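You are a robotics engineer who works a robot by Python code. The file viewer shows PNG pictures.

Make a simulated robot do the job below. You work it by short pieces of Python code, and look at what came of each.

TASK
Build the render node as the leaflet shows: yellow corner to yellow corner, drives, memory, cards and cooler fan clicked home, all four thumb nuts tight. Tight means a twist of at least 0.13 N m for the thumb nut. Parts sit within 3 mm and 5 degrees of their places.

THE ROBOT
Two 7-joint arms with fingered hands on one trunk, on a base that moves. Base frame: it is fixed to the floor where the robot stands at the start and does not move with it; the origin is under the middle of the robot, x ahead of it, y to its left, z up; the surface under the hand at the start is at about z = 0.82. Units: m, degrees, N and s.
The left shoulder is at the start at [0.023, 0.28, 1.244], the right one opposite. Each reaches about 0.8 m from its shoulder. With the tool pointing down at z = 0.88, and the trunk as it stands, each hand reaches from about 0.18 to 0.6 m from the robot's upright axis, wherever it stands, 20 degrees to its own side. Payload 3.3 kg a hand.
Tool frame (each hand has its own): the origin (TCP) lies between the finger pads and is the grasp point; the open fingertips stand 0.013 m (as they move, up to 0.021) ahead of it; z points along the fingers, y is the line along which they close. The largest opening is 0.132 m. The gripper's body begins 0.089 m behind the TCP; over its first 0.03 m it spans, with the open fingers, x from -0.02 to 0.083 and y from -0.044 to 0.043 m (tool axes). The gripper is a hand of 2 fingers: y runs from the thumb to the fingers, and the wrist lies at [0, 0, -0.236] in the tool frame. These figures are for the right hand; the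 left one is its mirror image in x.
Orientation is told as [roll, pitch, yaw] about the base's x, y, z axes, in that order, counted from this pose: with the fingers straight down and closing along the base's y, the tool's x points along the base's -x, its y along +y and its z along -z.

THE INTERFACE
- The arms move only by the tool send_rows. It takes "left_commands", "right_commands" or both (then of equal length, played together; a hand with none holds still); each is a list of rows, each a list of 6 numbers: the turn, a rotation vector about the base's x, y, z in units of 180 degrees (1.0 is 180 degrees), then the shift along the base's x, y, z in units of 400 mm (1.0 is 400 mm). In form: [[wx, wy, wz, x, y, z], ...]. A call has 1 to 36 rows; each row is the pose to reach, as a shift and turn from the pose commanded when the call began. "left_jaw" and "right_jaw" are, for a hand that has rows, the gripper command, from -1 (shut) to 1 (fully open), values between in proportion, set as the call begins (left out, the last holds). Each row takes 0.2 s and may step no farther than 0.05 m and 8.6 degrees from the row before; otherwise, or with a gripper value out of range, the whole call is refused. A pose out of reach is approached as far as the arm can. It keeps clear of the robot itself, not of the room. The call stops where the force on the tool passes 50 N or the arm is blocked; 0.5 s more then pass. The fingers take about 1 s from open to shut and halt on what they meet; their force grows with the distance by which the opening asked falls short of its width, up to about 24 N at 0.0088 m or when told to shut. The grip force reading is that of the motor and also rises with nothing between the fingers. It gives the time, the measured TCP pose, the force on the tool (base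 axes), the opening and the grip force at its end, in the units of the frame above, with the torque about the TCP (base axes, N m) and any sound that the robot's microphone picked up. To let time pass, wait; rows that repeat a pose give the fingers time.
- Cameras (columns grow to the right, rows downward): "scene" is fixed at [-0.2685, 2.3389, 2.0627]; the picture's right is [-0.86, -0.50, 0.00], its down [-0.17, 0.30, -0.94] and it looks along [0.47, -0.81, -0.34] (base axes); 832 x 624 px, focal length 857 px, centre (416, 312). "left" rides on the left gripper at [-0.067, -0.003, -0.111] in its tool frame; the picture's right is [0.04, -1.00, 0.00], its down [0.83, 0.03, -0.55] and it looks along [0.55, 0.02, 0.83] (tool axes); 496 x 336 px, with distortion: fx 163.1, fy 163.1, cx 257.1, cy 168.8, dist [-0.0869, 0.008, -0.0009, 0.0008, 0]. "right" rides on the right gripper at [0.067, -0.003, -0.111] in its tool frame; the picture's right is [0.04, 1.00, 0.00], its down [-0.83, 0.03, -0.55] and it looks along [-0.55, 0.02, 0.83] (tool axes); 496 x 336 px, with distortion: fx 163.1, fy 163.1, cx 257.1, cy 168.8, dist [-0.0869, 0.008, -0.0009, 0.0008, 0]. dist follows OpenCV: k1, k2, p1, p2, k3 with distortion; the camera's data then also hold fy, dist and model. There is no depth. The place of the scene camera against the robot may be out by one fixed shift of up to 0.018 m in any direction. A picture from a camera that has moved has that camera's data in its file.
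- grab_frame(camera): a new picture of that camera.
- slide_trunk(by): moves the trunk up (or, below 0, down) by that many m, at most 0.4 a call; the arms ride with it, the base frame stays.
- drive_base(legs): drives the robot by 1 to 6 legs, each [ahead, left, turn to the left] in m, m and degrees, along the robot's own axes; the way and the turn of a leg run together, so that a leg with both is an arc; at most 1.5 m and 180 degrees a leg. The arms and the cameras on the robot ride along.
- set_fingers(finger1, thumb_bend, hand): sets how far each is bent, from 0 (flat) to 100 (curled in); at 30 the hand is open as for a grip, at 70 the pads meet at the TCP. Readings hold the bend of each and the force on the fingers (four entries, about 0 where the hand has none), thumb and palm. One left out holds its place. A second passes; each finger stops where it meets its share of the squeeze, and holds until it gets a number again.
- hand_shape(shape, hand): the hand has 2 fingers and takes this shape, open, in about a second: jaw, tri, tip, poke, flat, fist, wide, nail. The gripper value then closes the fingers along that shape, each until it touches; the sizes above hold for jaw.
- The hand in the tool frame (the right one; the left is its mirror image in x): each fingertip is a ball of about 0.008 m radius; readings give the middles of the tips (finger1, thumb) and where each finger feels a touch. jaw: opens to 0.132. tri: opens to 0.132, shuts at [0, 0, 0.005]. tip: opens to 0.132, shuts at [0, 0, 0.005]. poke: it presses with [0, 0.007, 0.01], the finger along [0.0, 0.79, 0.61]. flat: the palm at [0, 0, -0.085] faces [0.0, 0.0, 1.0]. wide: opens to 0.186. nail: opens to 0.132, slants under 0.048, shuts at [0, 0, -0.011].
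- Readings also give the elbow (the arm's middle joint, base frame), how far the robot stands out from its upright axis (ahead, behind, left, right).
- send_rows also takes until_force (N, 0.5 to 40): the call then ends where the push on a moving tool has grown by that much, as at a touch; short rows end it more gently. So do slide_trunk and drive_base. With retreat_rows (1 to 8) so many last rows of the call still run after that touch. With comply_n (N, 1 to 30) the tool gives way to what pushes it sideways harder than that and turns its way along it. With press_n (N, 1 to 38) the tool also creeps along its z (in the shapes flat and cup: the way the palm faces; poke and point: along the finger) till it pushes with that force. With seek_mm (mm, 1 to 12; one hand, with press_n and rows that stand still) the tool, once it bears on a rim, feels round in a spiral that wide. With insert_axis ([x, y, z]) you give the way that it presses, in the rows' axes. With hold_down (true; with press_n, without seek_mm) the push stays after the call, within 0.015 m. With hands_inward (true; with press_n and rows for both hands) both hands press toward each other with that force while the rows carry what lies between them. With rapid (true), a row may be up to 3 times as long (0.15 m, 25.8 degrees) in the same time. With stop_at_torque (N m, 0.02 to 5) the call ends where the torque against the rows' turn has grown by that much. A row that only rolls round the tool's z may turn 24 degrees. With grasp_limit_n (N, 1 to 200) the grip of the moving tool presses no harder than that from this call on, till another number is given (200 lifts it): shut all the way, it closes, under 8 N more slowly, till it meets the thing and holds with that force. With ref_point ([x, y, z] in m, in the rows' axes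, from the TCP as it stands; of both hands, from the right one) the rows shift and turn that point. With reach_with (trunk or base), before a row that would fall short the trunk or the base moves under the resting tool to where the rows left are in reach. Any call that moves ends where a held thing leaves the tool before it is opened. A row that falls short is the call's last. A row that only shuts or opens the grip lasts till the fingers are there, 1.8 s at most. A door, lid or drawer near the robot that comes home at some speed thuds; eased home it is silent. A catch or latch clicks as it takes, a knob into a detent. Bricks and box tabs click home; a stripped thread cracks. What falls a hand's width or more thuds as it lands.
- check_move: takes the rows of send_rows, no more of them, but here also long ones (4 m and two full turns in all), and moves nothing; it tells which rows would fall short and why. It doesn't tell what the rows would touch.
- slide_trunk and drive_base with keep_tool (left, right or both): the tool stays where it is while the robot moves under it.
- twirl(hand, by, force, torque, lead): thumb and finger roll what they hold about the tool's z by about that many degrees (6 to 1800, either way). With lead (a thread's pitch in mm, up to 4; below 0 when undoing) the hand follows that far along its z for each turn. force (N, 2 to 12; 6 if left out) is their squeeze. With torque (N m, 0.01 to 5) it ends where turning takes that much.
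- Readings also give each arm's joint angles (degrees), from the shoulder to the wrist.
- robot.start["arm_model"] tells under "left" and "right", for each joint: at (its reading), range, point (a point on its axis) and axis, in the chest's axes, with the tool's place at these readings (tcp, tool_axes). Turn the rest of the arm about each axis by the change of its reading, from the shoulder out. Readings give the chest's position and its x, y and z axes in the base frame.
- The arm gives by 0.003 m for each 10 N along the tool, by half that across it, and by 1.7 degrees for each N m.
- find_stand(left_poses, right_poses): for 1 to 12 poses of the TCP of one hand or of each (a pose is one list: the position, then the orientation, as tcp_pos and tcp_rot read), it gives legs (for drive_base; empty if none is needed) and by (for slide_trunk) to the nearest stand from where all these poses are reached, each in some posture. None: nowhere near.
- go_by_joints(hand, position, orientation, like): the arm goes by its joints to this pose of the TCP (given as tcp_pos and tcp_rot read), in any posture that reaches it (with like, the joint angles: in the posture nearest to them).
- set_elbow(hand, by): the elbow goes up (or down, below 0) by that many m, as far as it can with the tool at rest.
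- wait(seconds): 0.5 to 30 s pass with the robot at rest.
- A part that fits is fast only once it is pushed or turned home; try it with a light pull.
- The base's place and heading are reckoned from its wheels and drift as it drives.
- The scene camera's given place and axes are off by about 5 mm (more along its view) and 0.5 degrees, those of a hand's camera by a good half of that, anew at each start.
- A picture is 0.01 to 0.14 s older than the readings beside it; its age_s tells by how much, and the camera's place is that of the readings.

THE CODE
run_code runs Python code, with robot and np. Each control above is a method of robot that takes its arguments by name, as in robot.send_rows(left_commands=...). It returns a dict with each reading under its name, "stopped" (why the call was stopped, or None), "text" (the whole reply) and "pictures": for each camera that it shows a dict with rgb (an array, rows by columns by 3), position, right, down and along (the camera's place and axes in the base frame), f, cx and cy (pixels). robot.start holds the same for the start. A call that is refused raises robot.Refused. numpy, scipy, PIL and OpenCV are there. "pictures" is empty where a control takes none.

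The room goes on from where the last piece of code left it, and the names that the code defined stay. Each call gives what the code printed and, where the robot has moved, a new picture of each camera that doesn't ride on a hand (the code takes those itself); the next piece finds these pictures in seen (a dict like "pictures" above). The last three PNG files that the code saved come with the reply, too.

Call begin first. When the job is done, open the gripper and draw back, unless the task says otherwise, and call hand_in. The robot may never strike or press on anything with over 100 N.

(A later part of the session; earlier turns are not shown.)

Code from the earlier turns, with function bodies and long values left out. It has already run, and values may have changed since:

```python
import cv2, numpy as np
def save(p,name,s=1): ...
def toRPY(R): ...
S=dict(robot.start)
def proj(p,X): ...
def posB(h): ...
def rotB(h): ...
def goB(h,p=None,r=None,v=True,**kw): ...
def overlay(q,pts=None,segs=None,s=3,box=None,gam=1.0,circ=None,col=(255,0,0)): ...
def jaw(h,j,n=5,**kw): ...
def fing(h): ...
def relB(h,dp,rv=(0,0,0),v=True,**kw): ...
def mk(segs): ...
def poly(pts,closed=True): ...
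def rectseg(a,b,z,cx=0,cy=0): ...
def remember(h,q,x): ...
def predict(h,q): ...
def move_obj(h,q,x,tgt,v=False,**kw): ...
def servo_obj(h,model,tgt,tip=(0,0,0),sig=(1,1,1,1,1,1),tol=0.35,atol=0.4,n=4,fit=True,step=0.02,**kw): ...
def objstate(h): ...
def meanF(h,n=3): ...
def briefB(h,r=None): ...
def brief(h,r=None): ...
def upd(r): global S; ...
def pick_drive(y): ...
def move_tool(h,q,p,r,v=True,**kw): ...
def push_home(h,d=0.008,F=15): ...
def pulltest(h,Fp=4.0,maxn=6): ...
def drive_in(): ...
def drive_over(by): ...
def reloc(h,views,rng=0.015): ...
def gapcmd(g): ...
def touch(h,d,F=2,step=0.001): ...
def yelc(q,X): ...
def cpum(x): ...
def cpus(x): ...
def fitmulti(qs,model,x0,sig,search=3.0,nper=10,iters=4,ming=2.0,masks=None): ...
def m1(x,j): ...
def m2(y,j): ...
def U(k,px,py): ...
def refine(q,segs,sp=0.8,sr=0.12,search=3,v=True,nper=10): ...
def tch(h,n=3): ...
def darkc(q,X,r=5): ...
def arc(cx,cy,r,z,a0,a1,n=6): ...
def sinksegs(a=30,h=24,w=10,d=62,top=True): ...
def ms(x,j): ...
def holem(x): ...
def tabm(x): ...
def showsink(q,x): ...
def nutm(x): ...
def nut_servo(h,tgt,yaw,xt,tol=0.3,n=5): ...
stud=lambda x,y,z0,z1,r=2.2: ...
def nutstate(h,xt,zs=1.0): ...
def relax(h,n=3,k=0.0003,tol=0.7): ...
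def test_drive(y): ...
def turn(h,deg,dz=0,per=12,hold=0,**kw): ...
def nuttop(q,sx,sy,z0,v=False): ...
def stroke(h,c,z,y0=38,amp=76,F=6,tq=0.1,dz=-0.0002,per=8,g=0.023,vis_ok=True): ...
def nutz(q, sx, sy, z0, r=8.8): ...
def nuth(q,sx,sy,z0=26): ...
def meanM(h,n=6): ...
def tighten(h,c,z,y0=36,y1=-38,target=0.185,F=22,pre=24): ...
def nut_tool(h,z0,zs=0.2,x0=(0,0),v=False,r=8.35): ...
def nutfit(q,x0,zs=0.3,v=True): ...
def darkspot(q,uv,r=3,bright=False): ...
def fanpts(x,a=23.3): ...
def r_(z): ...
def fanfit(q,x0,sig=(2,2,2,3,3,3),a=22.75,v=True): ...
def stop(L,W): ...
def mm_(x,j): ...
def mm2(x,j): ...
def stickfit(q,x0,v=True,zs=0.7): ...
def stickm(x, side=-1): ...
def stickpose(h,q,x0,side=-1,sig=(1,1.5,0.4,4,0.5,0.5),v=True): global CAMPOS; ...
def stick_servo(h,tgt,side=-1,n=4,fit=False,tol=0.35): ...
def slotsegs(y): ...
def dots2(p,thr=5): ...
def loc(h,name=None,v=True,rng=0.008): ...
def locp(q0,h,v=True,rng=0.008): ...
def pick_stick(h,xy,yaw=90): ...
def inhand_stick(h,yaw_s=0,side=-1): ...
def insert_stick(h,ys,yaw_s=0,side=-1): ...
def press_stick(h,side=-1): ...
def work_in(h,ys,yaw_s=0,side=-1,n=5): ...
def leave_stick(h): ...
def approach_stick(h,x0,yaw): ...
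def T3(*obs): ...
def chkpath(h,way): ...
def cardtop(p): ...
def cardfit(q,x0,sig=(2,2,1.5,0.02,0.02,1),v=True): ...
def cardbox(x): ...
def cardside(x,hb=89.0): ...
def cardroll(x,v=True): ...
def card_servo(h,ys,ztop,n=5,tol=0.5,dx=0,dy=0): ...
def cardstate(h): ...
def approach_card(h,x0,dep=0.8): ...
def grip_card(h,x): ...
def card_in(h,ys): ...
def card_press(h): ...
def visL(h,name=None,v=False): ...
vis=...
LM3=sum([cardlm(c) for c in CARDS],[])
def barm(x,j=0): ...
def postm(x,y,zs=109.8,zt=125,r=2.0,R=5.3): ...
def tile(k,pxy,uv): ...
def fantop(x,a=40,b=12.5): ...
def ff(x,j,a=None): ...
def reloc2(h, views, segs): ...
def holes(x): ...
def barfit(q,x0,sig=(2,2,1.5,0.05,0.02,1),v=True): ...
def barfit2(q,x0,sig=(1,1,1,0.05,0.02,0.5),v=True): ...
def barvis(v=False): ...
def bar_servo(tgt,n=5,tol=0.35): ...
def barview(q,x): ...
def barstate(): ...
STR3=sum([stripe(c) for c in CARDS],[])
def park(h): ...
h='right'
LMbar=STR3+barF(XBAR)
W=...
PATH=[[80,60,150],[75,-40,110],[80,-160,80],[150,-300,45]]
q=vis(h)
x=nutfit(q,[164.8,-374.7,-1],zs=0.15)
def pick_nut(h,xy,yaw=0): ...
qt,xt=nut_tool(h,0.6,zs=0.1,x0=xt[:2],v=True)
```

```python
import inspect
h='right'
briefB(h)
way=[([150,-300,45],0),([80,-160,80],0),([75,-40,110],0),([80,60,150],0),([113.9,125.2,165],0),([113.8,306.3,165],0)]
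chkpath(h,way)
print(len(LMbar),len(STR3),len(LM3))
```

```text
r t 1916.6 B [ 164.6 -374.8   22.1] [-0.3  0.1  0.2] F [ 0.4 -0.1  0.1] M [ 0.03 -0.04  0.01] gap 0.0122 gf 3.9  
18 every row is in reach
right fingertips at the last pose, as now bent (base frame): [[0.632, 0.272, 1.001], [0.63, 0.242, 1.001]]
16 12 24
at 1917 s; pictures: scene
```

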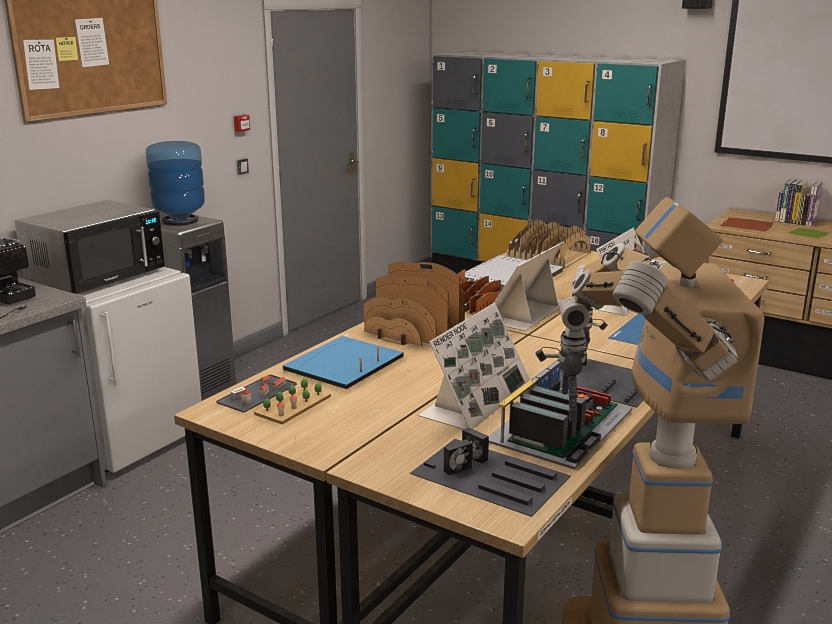

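```python
for p,_ in way[:4]:
    goB(h,np.array(p)/1000,[0,0,0],v=False)
goB(h,np.array([113.9,125.2,168])/1000,[0,0,0])
q=vis(h,'P1a',v=True); print(q['n'],np.round(q['tp']*1000,1))
sg=[list(s) for s in LMbar]+stud(113.9,125.2,0,0)[:0]+[list(s) for s in mk(arc(113.9,125.2,2,130,0,360,10))([0]*6)]
save(overlay(q,segs=sg,s=2),'a.png'); save(overlay(q,s=2),'b.png')
```

```text
r t 1923.2 B [114.6 126.9 166.4] [-0.1 -0.1  0.2] F [ 0.  -0.6  0.2] M [ 0.04 -0.01  0.  ] gap 0.0114 gf 4.0  
pnp n 17 / 21 rms 0.134 dC mm [0.58 1.85 0.27] drot [-0.03 -0.18  0.15]
17 [115.  127.8 166.7]
at 1923 s; pictures: scene, a.png, b.png
```

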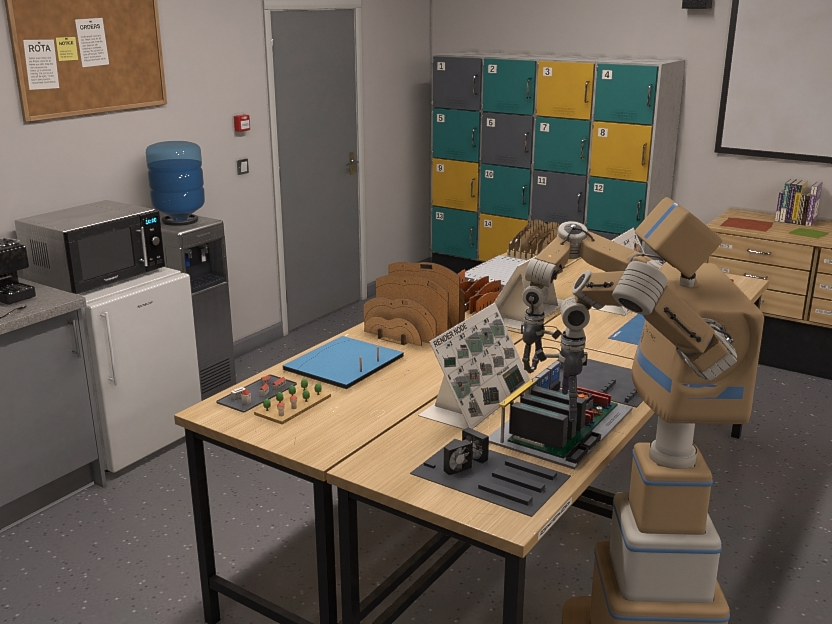

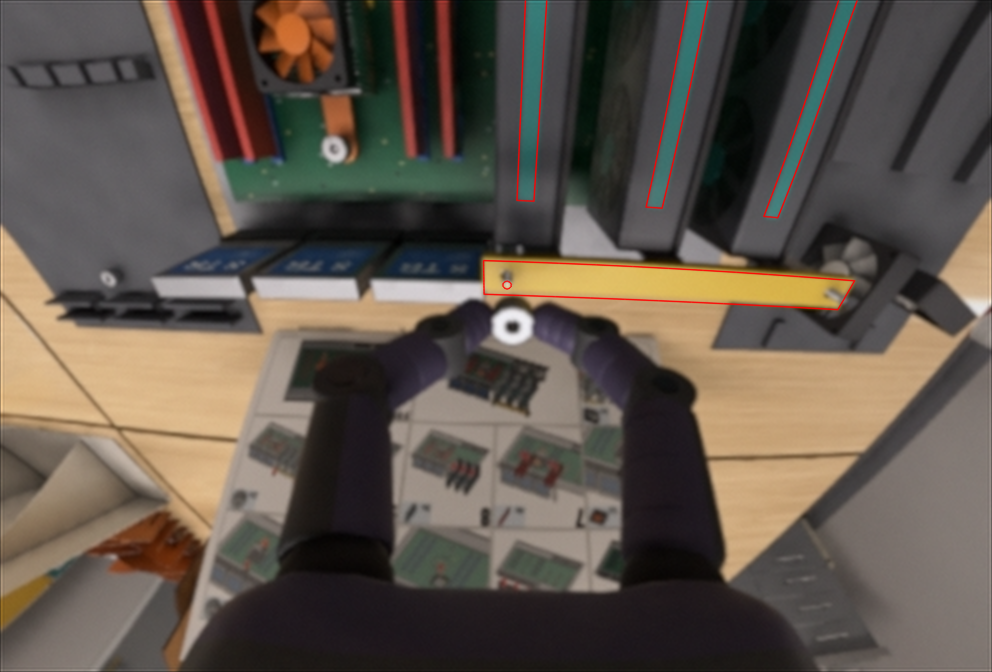

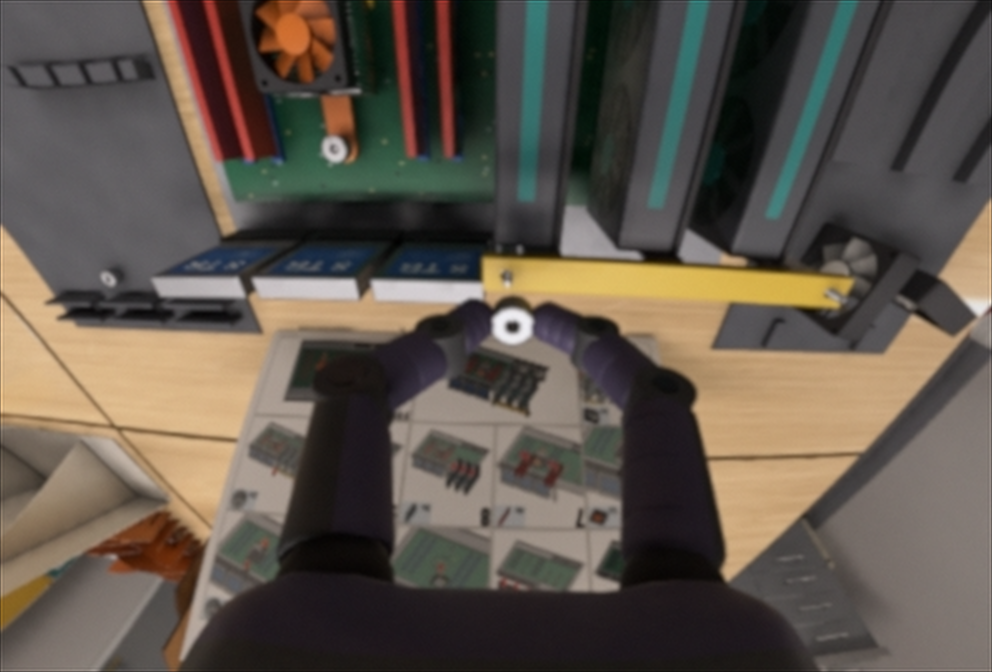

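```python
qa=q
chkpath(h,[([113.9,125.2,160],0),([113.9,125.2,160],90)])
goB(h,np.array([113.9,125.2,160])/1000,[0,0,0]); qb=vis(h,'P1b',v=True)
turn(h,90,per=15); briefB(h); qc=vis(h,'P1c',v=True)
ims=[]
for qq in (qa,qb,qc):
    uv=proj(qq,np.array([113.9,125.2,126])/1000)[0]
    sg=[list(s) for s in mk(arc(113.9,125.2,2,130,0,360,10)+arc(113.9,125.2,2.6,120.9,0,360,10))([0]*6)]
    bx=(int(uv[0])-20,int(uv[1])-20,40,40)
    ims.append(np.vstack([overlay(qq,segs=sg,s=10,box=bx),overlay(qq,s=10,box=bx)]))
save(np.hstack(ims),'a.png'); save(overlay(qc,segs=[list(s) for s in LMbar],s=2),'b.png')
```

```text
7 every row is in reach
right fingertips at the last pose, as now bent (base frame): [[0.604, 0.075, 0.995], [0.632, 0.073, 0.995]]
r t 1924.1 B [114.9 124.1 161. ] [-0.1  0.  -0.3] F [-0.7  1.   0. ] M [ 0.07  0.03 -0.05] gap 0.0114 gf 4.2  
pnp n 21 / 31 rms 0.212 dC mm [ 1.36  0.84 -0.04] drot [-0.03 -0.14  0.21]
r t 1925.7 B [113.1 124.  161.1] [ 0.4  0.1 89.8] F [-0.9  0.1  1.2] M [ 0.02 -0.02  0.  ] gap 0.0114 gf 3.8  
pnp n 22 / 29 rms 0.186 dC mm [-0.15 -0.12 -0.53] drot [-0.05 -0.13  0.06]
at 1926 s; pictures: scene, a.png, b.png
```

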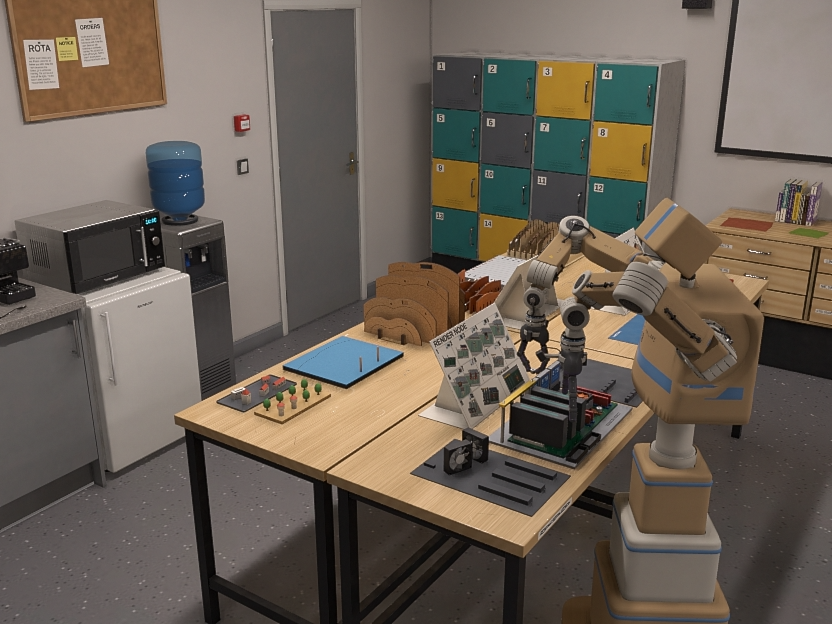

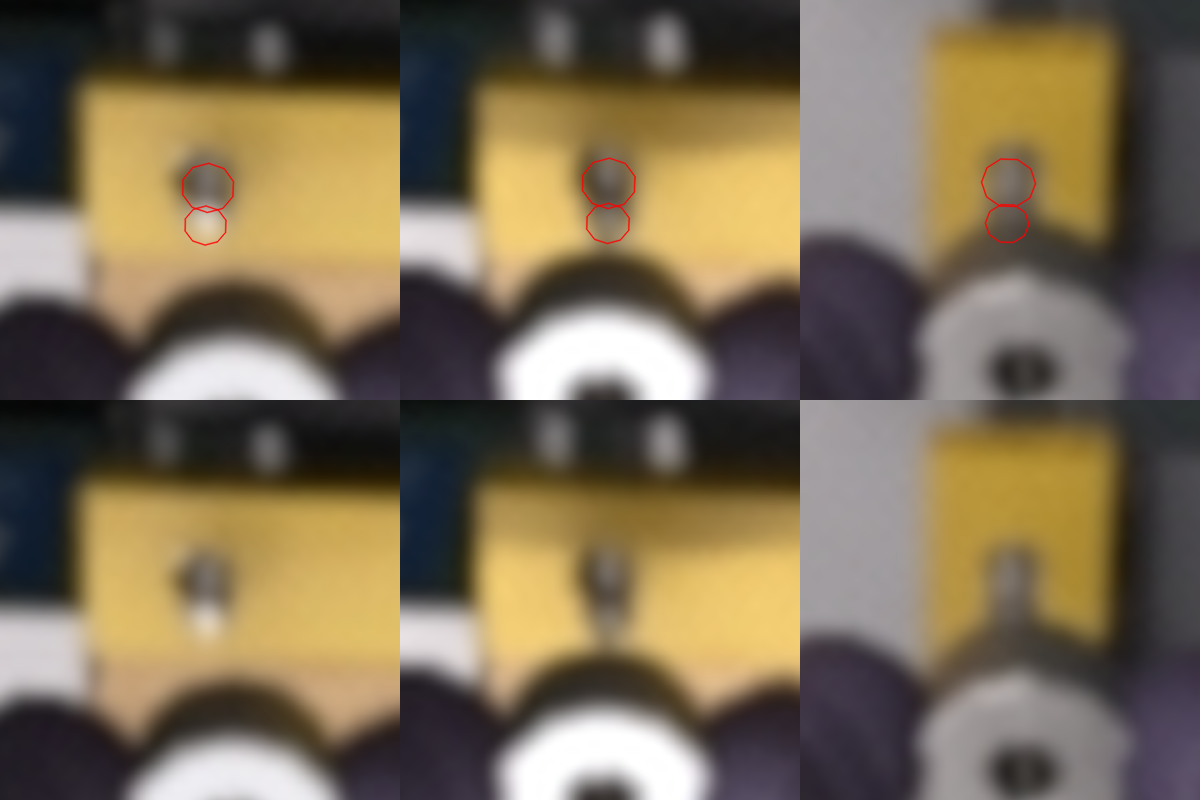

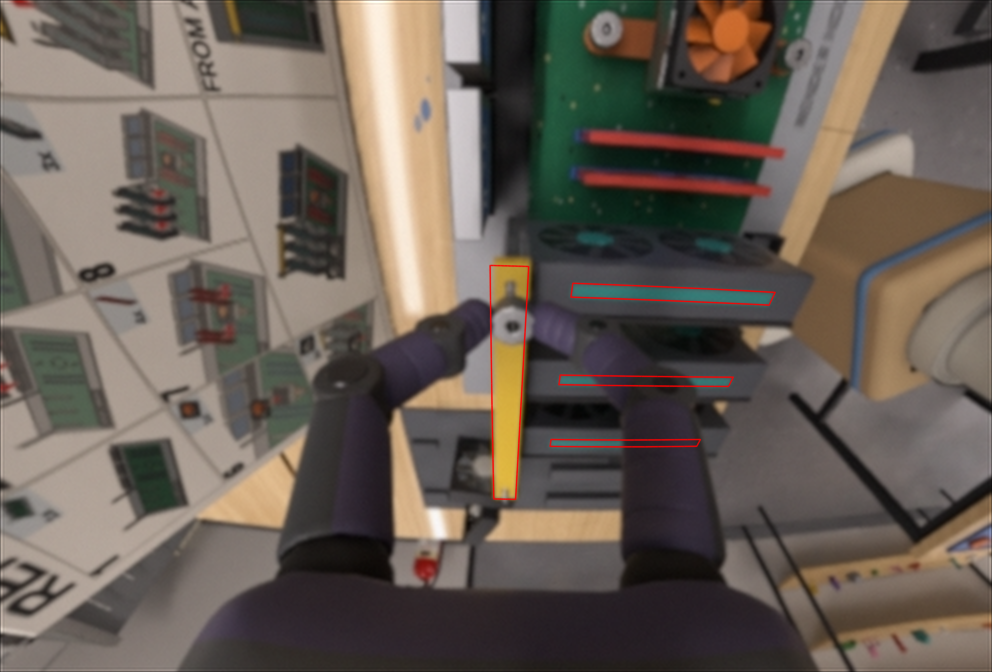

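```python
C1=(113.7,125.2)
xt=(-0.3,0.57,0.5)
q,xt=nut_servo(h,[C1[0],C1[1],140],90,xt,tol=0.6,n=2)
q,xt=nut_servo(h,[C1[0],C1[1],134.5],90,xt,tol=0.3,n=5)
briefB(h)
qt,xt=nut_tool(h,xt[2],zs=0.5,x0=xt[:2],v=True)
save(overlay(q,segs=[list(s) for s in LMbar],s=6,box=(196,103,120,100)),'a.png')
```

```text
n 22 err [ 1.59  2.13 -8.1 ] [ 0.07 -0.28  0.36] in hand [0.26 0.65 0.49]
 n 21 err [ 0.04 -0.24  0.08] [ 0.13 -0.25  0.62] in hand [0.26 0.65 0.49]
 n 20 err [ 0.   -0.19 -5.46] [ 0.12 -0.26  0.62] in hand [0.29 0.63 0.48]
 n 24 err [-0.33 -0.67  0.  ] [-0.11  0.03 -0.45] in hand [0.27 0.65 0.47]
 n 21 err [0.1  0.37 0.11] [-0.15  0.09 -0.41] in hand [0.27 0.65 0.47]
 n 21 err [ 0.39 -0.04 -0.5 ] [-0.12  0.14 -0.4 ] in hand [0.31 0.67 0.46]
 n 21 err [ 0.31 -0.09 -0.5 ] [-0.13  0.13 -0.41] in hand [0.3  0.67 0.45]
 n 21 err [-0.18  0.14 -0.11] [-0.14  0.14 -0.44] in hand [0.37 0.63 0.45]
r t 1929.3 B [114.5 125.  147.2] [-0.  -0.1 90.5] F [ 1.   0.3 -0.7] M [ 0.01 -0.02 -0.02] gap 0.0114 gf 3.9  
fit n 40 / 40 rms px 0.52 x [ 0.68  0.66 -0.21] sd [0.4  0.09 0.67]
at 1929 s; pictures: scene, a.png
```

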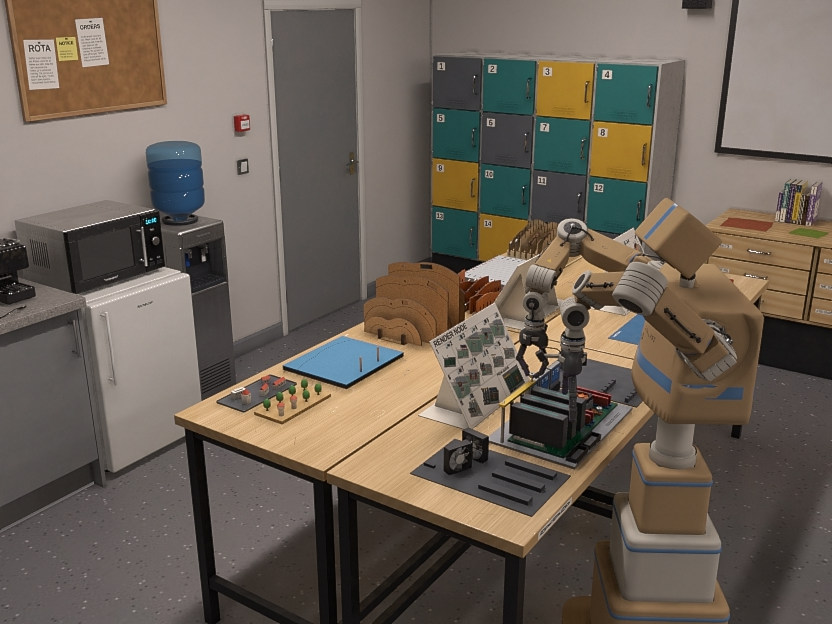

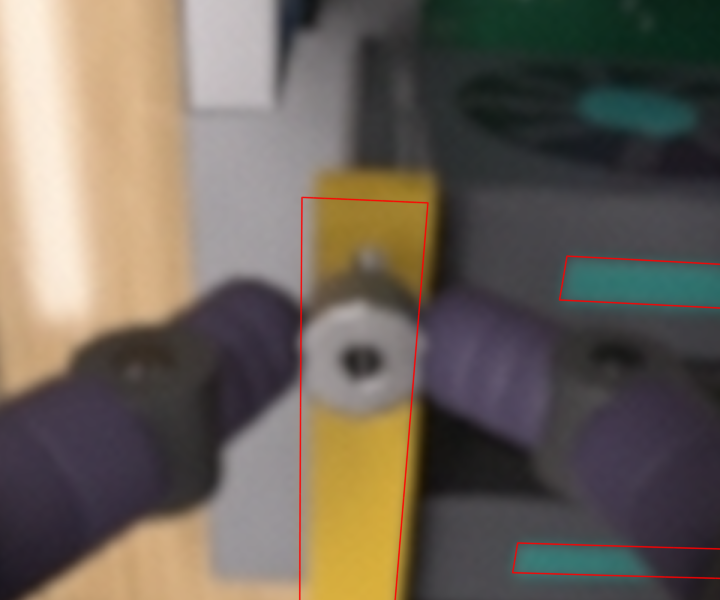

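```python
sg=[list(s) for s in mk(arc(C1[0],C1[1],2,130,0,360,10)+arc(C1[0],C1[1],2.0,120.9,0,360,10))([0]*6)]
a=overlay(q,segs=sg,s=12,box=(236,133,40,40))
relB(h,[0,0,-0.012],step=0.0008,until_force=2); print(S['stopped'])
q,xt=nutstate(h,(0.3,0.65,0.5),zs=0.5); print(meanF(h))
save(np.hstack([a,overlay(q,s=12,box=(236,133,40,40))]),'a.png')
```

```text
r t 1930.9 B [114.9 126.2 144.5] [-0.  -0.1 90.5] F [-0.3  0.6  0.3] M [-0.04  0.01  0.03] gap 0.0115 gf 3.9 STOP stopped in row 6 (right hand): the force on the tool changed by as much as was asked; the commanded pose now l 
stopped in row 6 (right hand): the force on the tool changed by as much as was asked; the commanded pose now lies on the row's line, as far along as the tool got
 nut top [115.09 125.69 143.25] in hand [0.17 0.47 0.46] tcp [115.6 125.9 143.7] n 21
[ 0.15 -0.18  0.24]
at 1932 s; pictures: scene, a.png
```

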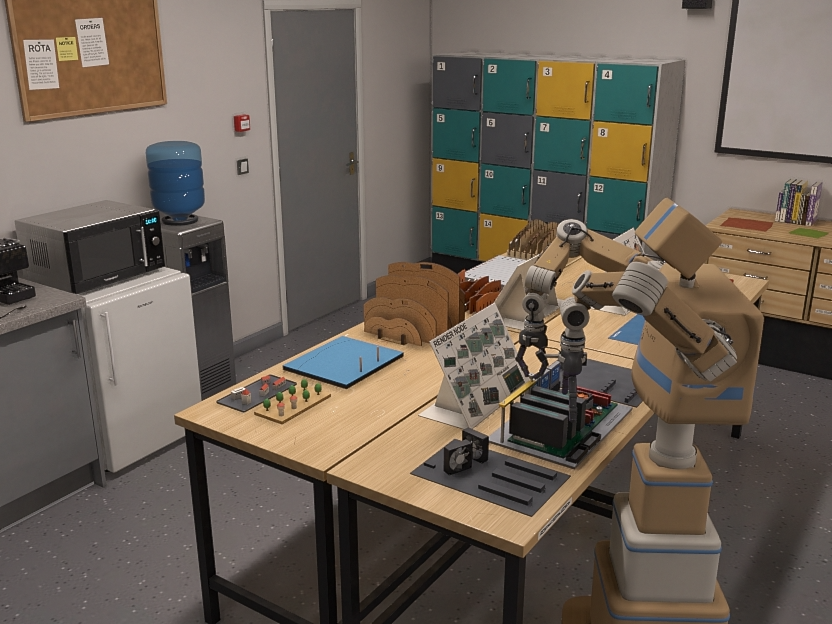

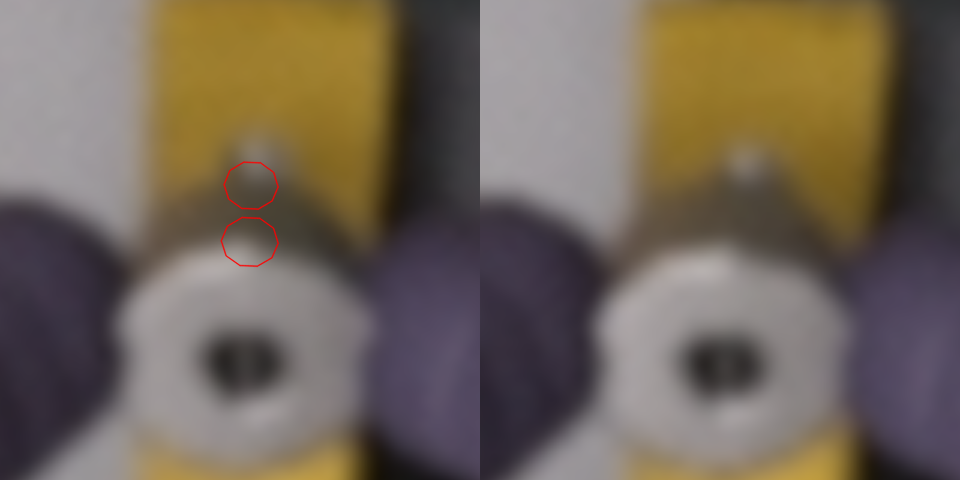

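```python
def nutb(h,xt,zs=0.3):
    q=vis(h); qt,xt=nut_tool(h,xt[2],zs=zs,x0=xt[:2]); b=(q['tp']+q['tR']@((np.array(xt)+[0,0,12])/1000))*1000; top=(q['tp']+q['tR']@(np.array(xt)/1000))*1000
    print(' n',q['n'],'bottom xy',np.round(b[:2],2),'top',np.round(top,2),'in hand',np.round(xt,2)); return q,xt,b,top
relB(h,[0,0,0.001],v=False,hold=1)
for i in range(4):
    q,xt,b,top=nutb(h,xt,0.1); e=np.array([C1[0]-0.2,C1[1]-0.2])-b[:2]
    if np.abs(e).max()<0.35: break
    relB(h,np.r_[e,0]/1000,v=False,hold=1)
relB(h,[0,0,-0.009],step=0.0008,until_force=2.2)
q,xt,b,top=nutb(h,xt); print(meanF(h))
save(overlay(q,s=12,box=(236,133,40,40)),'a.png')
```

```text
n 19 bottom xy [114.94 124.8 ] top [114.94 124.78 143.51] in hand [0.29 0.56 0.44]
 n 24 bottom xy [113.57 125.33] top [113.56 125.3  144.12] in hand [0.27 0.57 0.42]
r t 1935.8 B [112.7 124.8 138. ] [-0.  -0.1 90.5] F [-0.5 -0.2  2.3] M [-0.01 -0.01  0.  ] gap 0.0113 gf 4.0 STOP stopped in row 12 (right hand): the force on the tool changed by as much as was asked; the commanded pose now  
 n 21 bottom xy [113.21 124.63] top [113.19 124.61 136.79] in hand [ 0.65  0.55 -0.37]
[ 0.09 -0.63  0.75]
at 1937 s; pictures: scene, a.png
```

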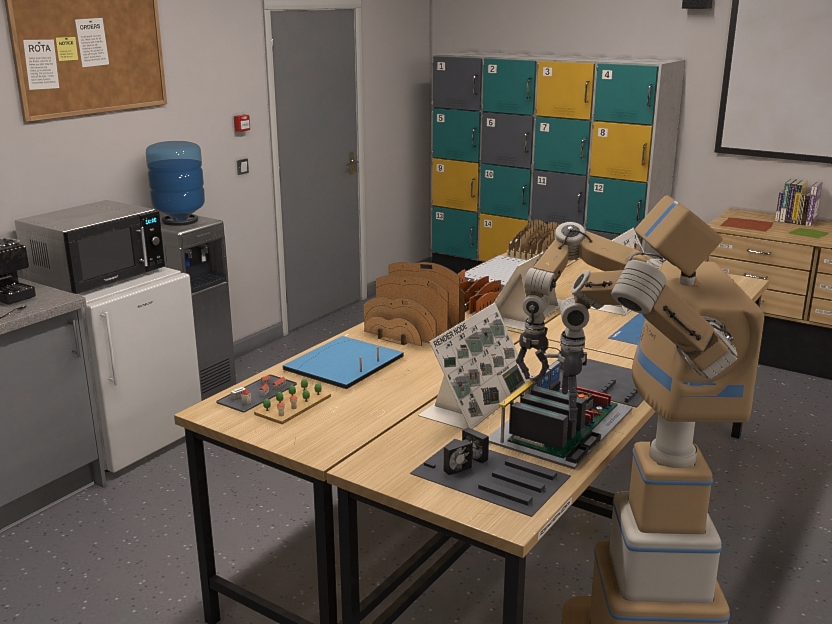

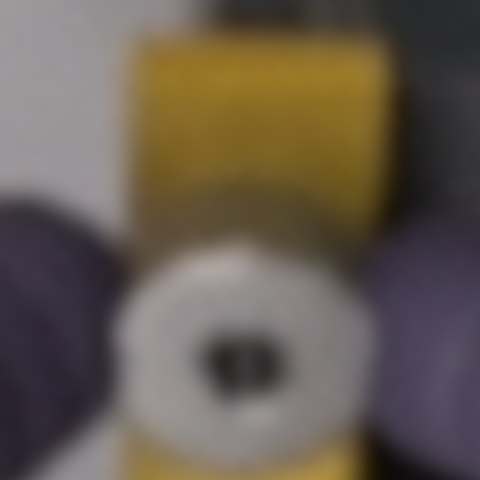

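```python
jaw(h,-1,n=2,grasp_limit_n=6)
r=turn(h,-95,dz=-0.0003,per=8,hold=2,stop_at_torque=0.1); briefB(h); print(r['stopped'])
q,xt,b,top=nutb(h,xt); tch(h,3)
jaw(h,gapcmd(0.023),n=3); briefB(h); print(fing(h))
q=vis(h); print(q['n'],np.round(q['tp']*1000,1),nuth(q,C1[0],C1[1],137))
save(overlay(q,s=6,box=(196,103,120,100)),'a.png')
```

```text
r t 1939.9 B [112.2 125.  137.8] [ 0.   0.4 -4.8] F [-1.  -0.3  1.3] M [0.04 0.   0.02] gap 0.0121 gf 5.5  
None
 n 20 bottom xy [113.04 125.63] top [113.1  125.66 135.75] in hand [ 0.77  0.07 -0.11]
t 1941.4 touch [[-1.1, 7.6, 4.5], [1.5, -8.0, 5.3]] gap 0.0121 ff [6.3, 0.0, 0.1, 0.1, 6.0, 0.1] tips [[0.2, 13.3, 5.0], [0.9, -14.1, 5.3]]
r t 1942.8 B [113.  124.5 137.6] [-0.1  0.2 -4.7] F [0.6 0.8 0.1] M [-0.02  0.02  0.01] gap 0.0221 gf 0.1  
1942.8 tip gap 0.0221 gf 0.1 tips [[-0.4, 19.3, 5.4], [-0.1, -20.0, 5.3]] bend [63.0, 63.0] ff [0.0, 0.1, 0.0, 0.0, 0.1, 0.1] {}
None
20 [114.7 125.2 135.5] [113.7  125.59 134.91   8.26]
at 1943 s; pictures: scene, a.png
```

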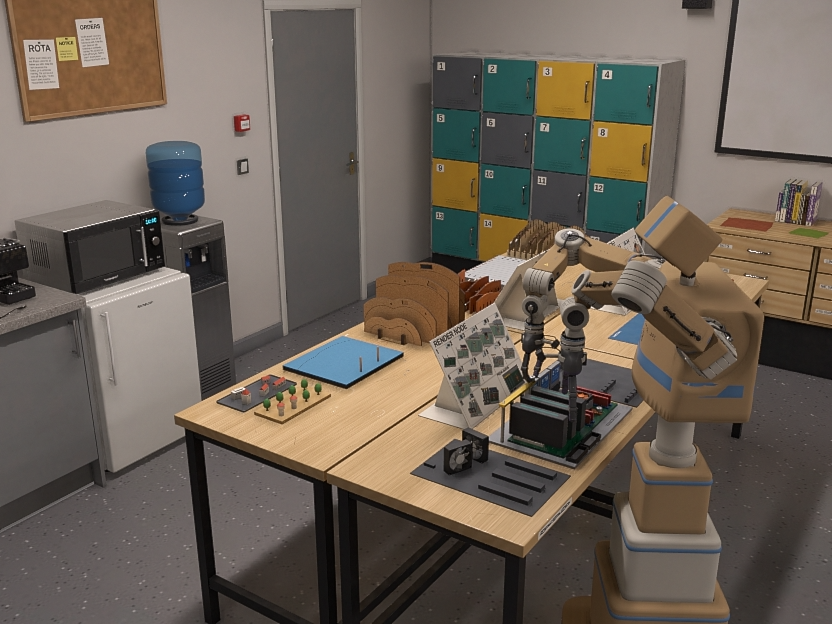

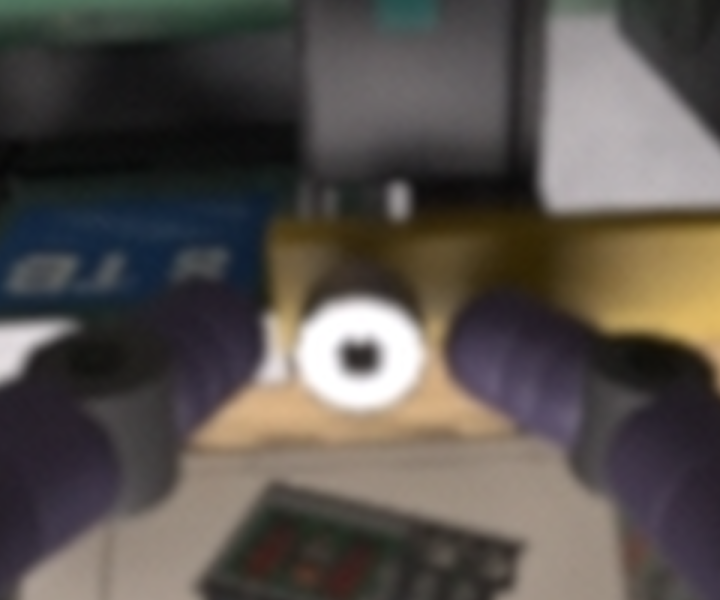

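```python
relB(h,[0,0,0.0015],v=False,hold=1)
for i in range(7):
    r=stroke(h,(113.5,125.0),138.0,y0=100,amp=105,F=6,tq=0.1)
    if r['stopped']: break
jaw(h,gapcmd(0.023),n=3); q=vis(h); print(q['n'],np.round(q['tp']*1000,1),nuth(q,C1[0],125.6,135))
save(overlay(q,s=6,box=(196,103,120,100)),'a.png')
```

```text
t 1950.5 start [114.  124.7 137.8] n 20 gap 0.0119 0.0123 yaw -4.8 Mz -0.01 0.03 F [-1.9, -0.1, -0.2] touch [[0.1, 8.1, 4.6], [-0.4, -8.4, 5.8]] 
t 1958.8 start [113.9 124.8 138.3] n 21 gap 0.0128 0.0117 yaw -5.1 Mz -0.03 0.05 F [-1.8, 1.1, -0.2] touch [[-0.3, 9.1, 6.2], [-0.1, -6.8, 4.0]] 
t 1967.4 start [113.1 124.6 137.6] n 19 gap 0.0135 0.012 yaw -5.1 Mz -0.03 0.09 F [-1.7, 1.8, 0.5] touch [[-0.1, 8.6, 4.2], [-0.5, -7.2, 4.4]] 
t 1975.8 start [113.2 125.  137.5] n 19 gap 0.0138 0.0139 yaw -5.1 Mz -0.01 0.01 F [-1.4, 1.3, -0.8] touch [[0.1, 9.2, 4.9], [-0.2, -7.1, 3.8]] 
t 1985.1 start [114.1 125.4 138.6] n 20 gap 0.0148 0.0146 yaw -4.9 Mz 0.02 0.02 F [-1.6, 0.2, 2.3] touch [[-0.3, 9.2, 4.7], [-0.3, -7.8, 4.0]] 
t 1994.2 start [114.2 125.5 137.7] n 22 gap 0.0134 0.0124 yaw -4.8 Mz 0.0 0.02 F [-1.1, 0.4, 1.0] touch [[0.8, 9.2, 5.0], [-1.1, -7.7, 5.1]] 
t 2003.6 start [113.  125.1 137.8] n 21 gap 0.0144 0.0152 yaw -5.2 Mz -0.01 0.0 F [0.4, -0.9, 1.5] touch [[1.0, 8.9, 4.0], [-0.2, -7.9, 4.0]] 
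20 [114.  125.9 136.7] [113.7  125.62 133.29   8.27]
at 2005 s; pictures: scene, a.png
```

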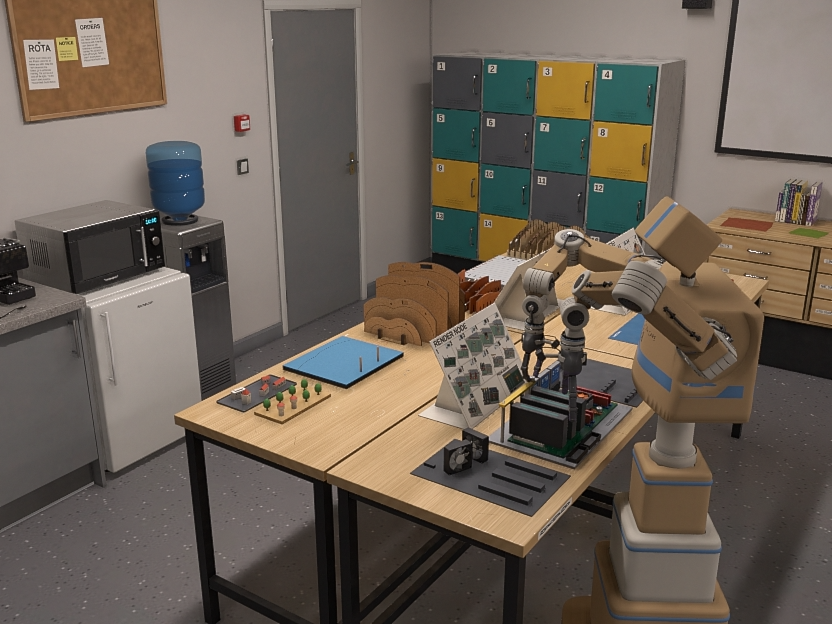

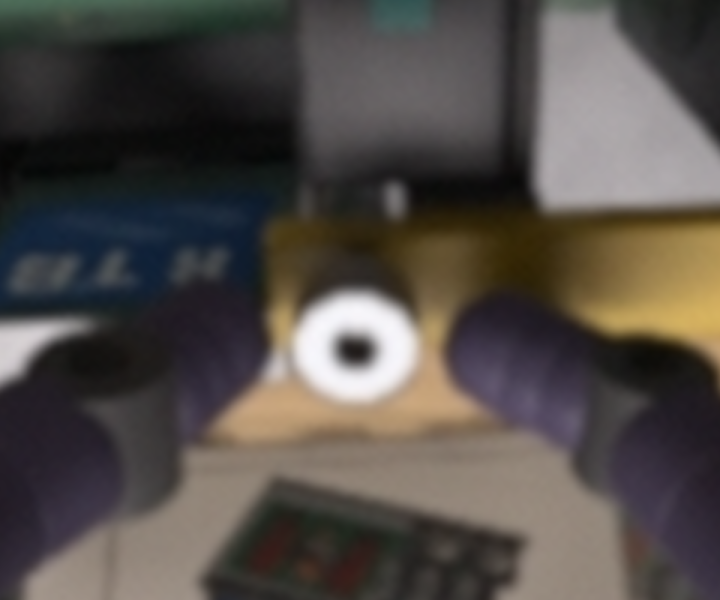

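```python
for i in range(7):
    r=stroke(h,(113.5,125.0),137.2,y0=100,amp=105,F=6,tq=0.1)
    m,f=meanM(h,6); print('   Mz mean',np.round(m[2],3))
    if r['stopped'] or m[2]>0.06: break
jaw(h,gapcmd(0.023),n=3); q=vis(h); print(q['n'],np.round(q['tp']*1000,1),nuth(q,C1[0],125.6,133))
save(overlay(q,s=6,box=(196,103,120,100)),'a.png')
```

```text
t 2013.0 start [113.4 124.9 136.7] n 19 gap 0.0145 0.0135 yaw -5.1 Mz -0.02 0.03 F [0.2, -2.7, 1.3] touch [[0.1, 8.1, 5.1], [-0.6, -8.4, 4.2]] 
   Mz mean 0.025
t 2024.0 start [113.6 124.4 136.6] n 20 gap 0.0146 0.0132 yaw -5.1 Mz 0.01 0.02 F [-0.7, 0.0, 0.7] touch [[0.0, 9.2, 5.3], [0.9, -8.5, 4.8]] 
   Mz mean 0.02
t 2034.6 start [113.7 125.4 136.7] n 21 gap 0.0133 0.0133 yaw -4.6 Mz -0.04 0.0 F [-1.0, -0.6, -0.6] touch [[0.2, 9.3, 5.0], [0.2, -7.5, 4.5]] 
   Mz mean 0.017
t 2045.7 start [113.4 124.6 136.3] n 21 gap 0.0136 0.0137 yaw -4.9 Mz -0.03 0.04 F [1.2, -1.0, 0.4] touch [[-0.5, 6.9, 4.8], [0.2, -7.7, 5.8]] 
   Mz mean 0.04
t 2056.0 start [113.3 125.  137.4] n 22 gap 0.012 0.0117 yaw -5.1 Mz 0.02 0.06 F [-0.4, -1.5, 0.9] touch [[0.1, 8.8, 4.7], [0.0, -8.4, 4.9]] 
   Mz mean 0.005
t 2066.8 start [113.2 125.2 137.1] n 22 gap 0.0127 0.0118 yaw -5.3 Mz 0.02 0.02 F [1.4, -0.4, 2.3] touch [[1.1, 7.2, 5.0], [-1.2, -8.4, 4.9]] 
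   Mz mean 0.003
t 2077.7 start [113.8 125.1 136.6] n 22 gap 0.0131 0.012 yaw -5.2 Mz -0.03 0.04 F [-1.0, 0.8, -0.6] touch [[1.3, 8.2, 5.1], [-1.1, -7.6, 4.8]] 
   Mz mean 0.018
18 [114.4 125.  136.3] [113.7  125.6  131.94   8.29]
at 2081 s; pictures: scene, a.png
```

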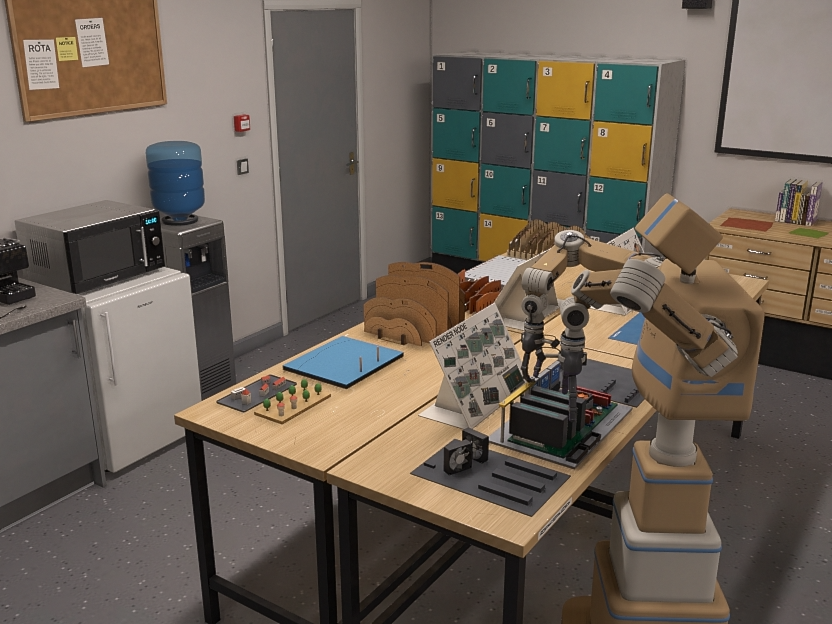

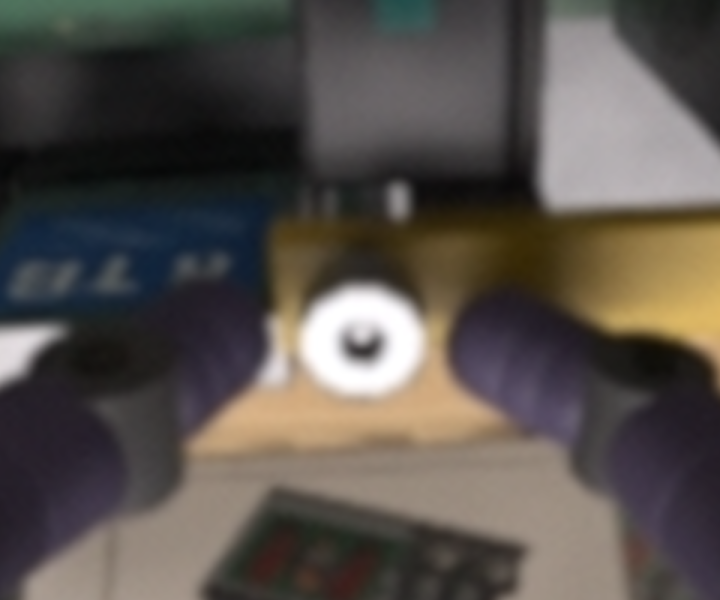

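```python
z0=posB(h)[2]
relB(h,[0,0,-0.006],step=0.0006,until_force=2); q=vis(h); print(q['n'],np.round(q['tp']*1000,1),'read dz',round((posB(h)[2]-z0)*1000,2)); print(meanF(h)); tch(h,3)
qt,xt=nut_tool(h,2,zs=3,x0=(0,0),v=True); print(nuth(q,C1[0],125.6,133))
save(overlay(q,s=6,box=(196,103,120,100)),'a.png')
relB(h,[0,0,0.002],hold=1)
```

```text
r t 2082.7 B [112.9 124.4 134.7] [ 0.1  0.7 -5.1] F [0.2 0.4 1.1] M [ 0.05 -0.04 -0.03] gap 0.0212 gf 0.0 STOP stopped in row 6 (right hand): the force on the tool changed by as much as was asked; the commanded pose now l 
18 [113.4 124.4 133.7] read dz -2.2
[0.01 0.07 0.67]
t 2085.0 touch None gap 0.0222 ff [0.3, 0.0, 0.0, 0.0, 0.0, 0.0] tips [[-0.4, 20.0, 5.2], [-0.2, -20.3, 4.8]]
fit n 40 / 40 rms px 0.15 x [-0.15  1.31  1.83] sd [0.36 0.07 0.6 ]
[113.7  125.6  132.58   8.28]
r t 2085.8 B [113.9 123.3 136.6] [-0.1  0.8 -5.1] F [ 0.1  0.  -0.3] M [ 0.04  0.02 -0.02] gap 0.0223 gf 0.0
at 2086 s; pictures: scene, a.png
```

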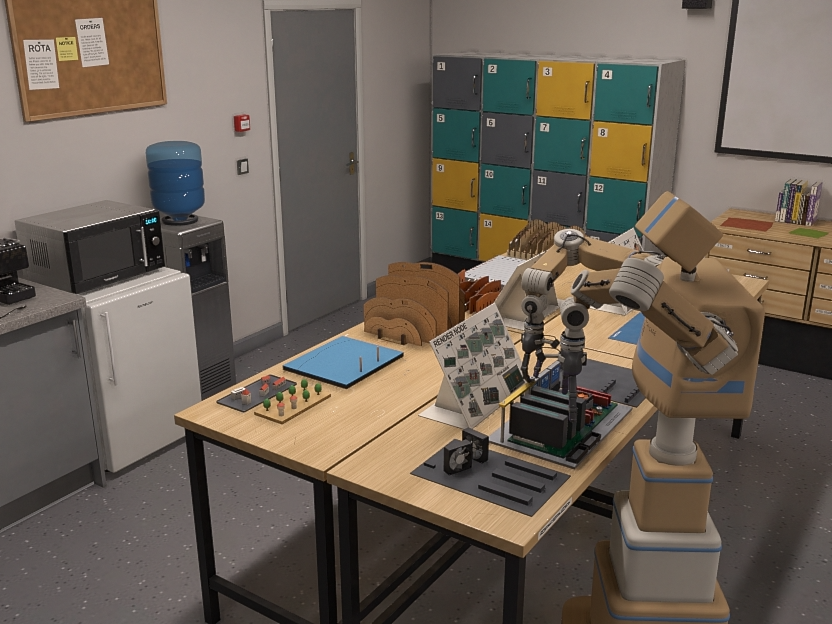

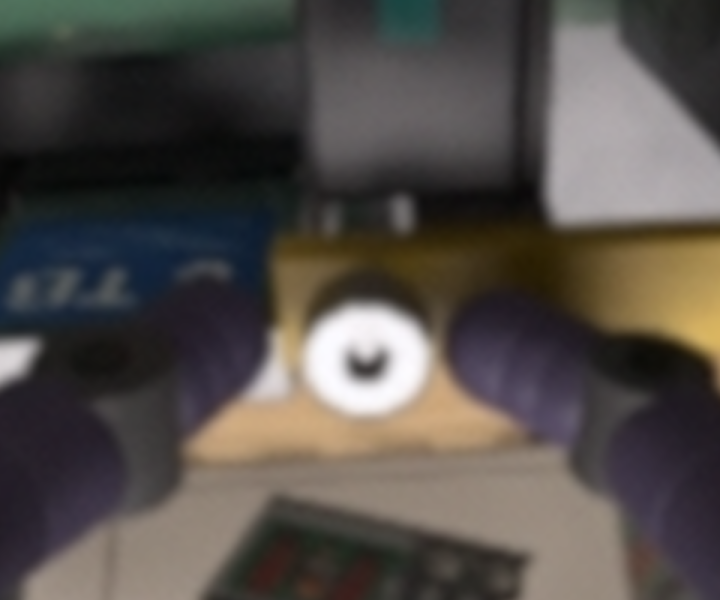

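```python
for i in range(5):
    r=stroke(h,(113.5,125.0),135.5,y0=100,amp=105,F=7,tq=0.1,dz=0)
    m,f=meanM(h,6); print('   Mz mean',np.round(m[2],3),np.round(f,1))
    if r['stopped'] or m[2]>0.06: break
jaw(h,gapcmd(0.023),n=3); q=vis(h); print(q['n'],np.round(q['tp']*1000,1),nuth(q,C1[0],125.6,133))
save(overlay(q,s=6,box=(196,103,120,100)),'a.png')
```

```text
t 2094.5 start [113.1 124.5 135.4] n 19 gap 0.0133 0.0132 yaw -5.1 Mz -0.03 0.09 F [-0.4, -1.1, 1.6] touch [[0.0, 8.5, 5.9], [0.6, -8.1, 4.9]] 
   Mz mean 0.068 [ 0.3 -1.4  1.4]
20 [113.7 125.3 133.5] [113.69 125.53 131.72   8.26]
at 2098 s; pictures: scene, a.png
```

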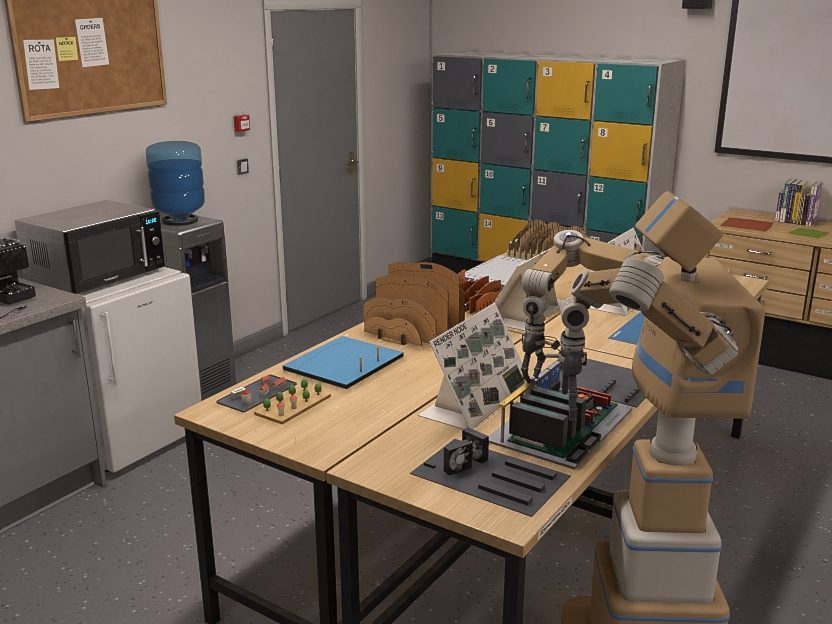

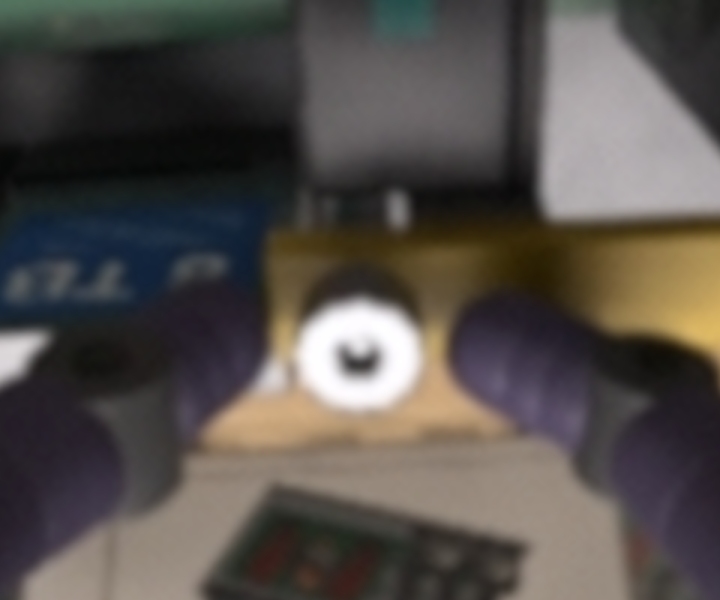

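```python
relB(h,[0,0,0.0015],v=False,hold=1)
mz=tighten(h,(113.5,125.0),135.3,y0=110,y1=30,target=0.185,F=22,pre=12); print(mz)
tch(h,3); q=vis(h); save(overlay(q,s=6,box=(196,103,120,100)),'a.png')
```

```text
free [-0.002 -0.005  0.011] tcp [113.7 124.7 134.4] 21
2108.7 97.8 Mz 0.017 F [ 0.6 -1.3 -0.2] gap 0.0117 9.8 
2111.6 90.0 Mz 0.056 F [1.6 1.4 0.2] gap 0.0119 22.0 
2114.1 81.8 Mz 0.074 F [ 2.4  0.3 -0.2] gap 0.0119 22.4 
2116.6 74.1 Mz 0.079 F [ 0.5 -1.2  0.3] gap 0.0118 21.9 
2119.1 66.2 Mz 0.089 F [-0.2 -1.8  0.6] gap 0.0119 21.8 
2121.8 58.1 Mz 0.122 F [-1.4  1.4 -0.1] gap 0.0118 21.7 
2124.1 53.1 Mz 0.124 F [-0.7 -1.1  0. ] gap 0.0118 22.2 
2126.4 47.9 Mz 0.111 F [-1.  -1.3 -0.3] gap 0.0119 22.1 
2128.7 43.2 Mz 0.129 F [-2.3  0.6 -0.4] gap 0.0119 22.2 
2131.0 38.1 Mz 0.147 F [-1.  -1.   1.3] gap 0.0119 22.2 
2133.3 33.2 Mz 0.162 F [-1.4 -2.   1.3] gap 0.012 22.0 
0.16233333333333333
t 2134.8 touch [[-1.0, 9.0, 3.8], [1.0, -8.0, 3.6]] gap 0.012 ff [21.5, 0.0, 0.0, 0.1, 22.6, 0.0] tips [[-0.3, 13.3, 4.3], [-0.7, -12.9, 3.2]]
at 2135 s; pictures: scene, a.png
```

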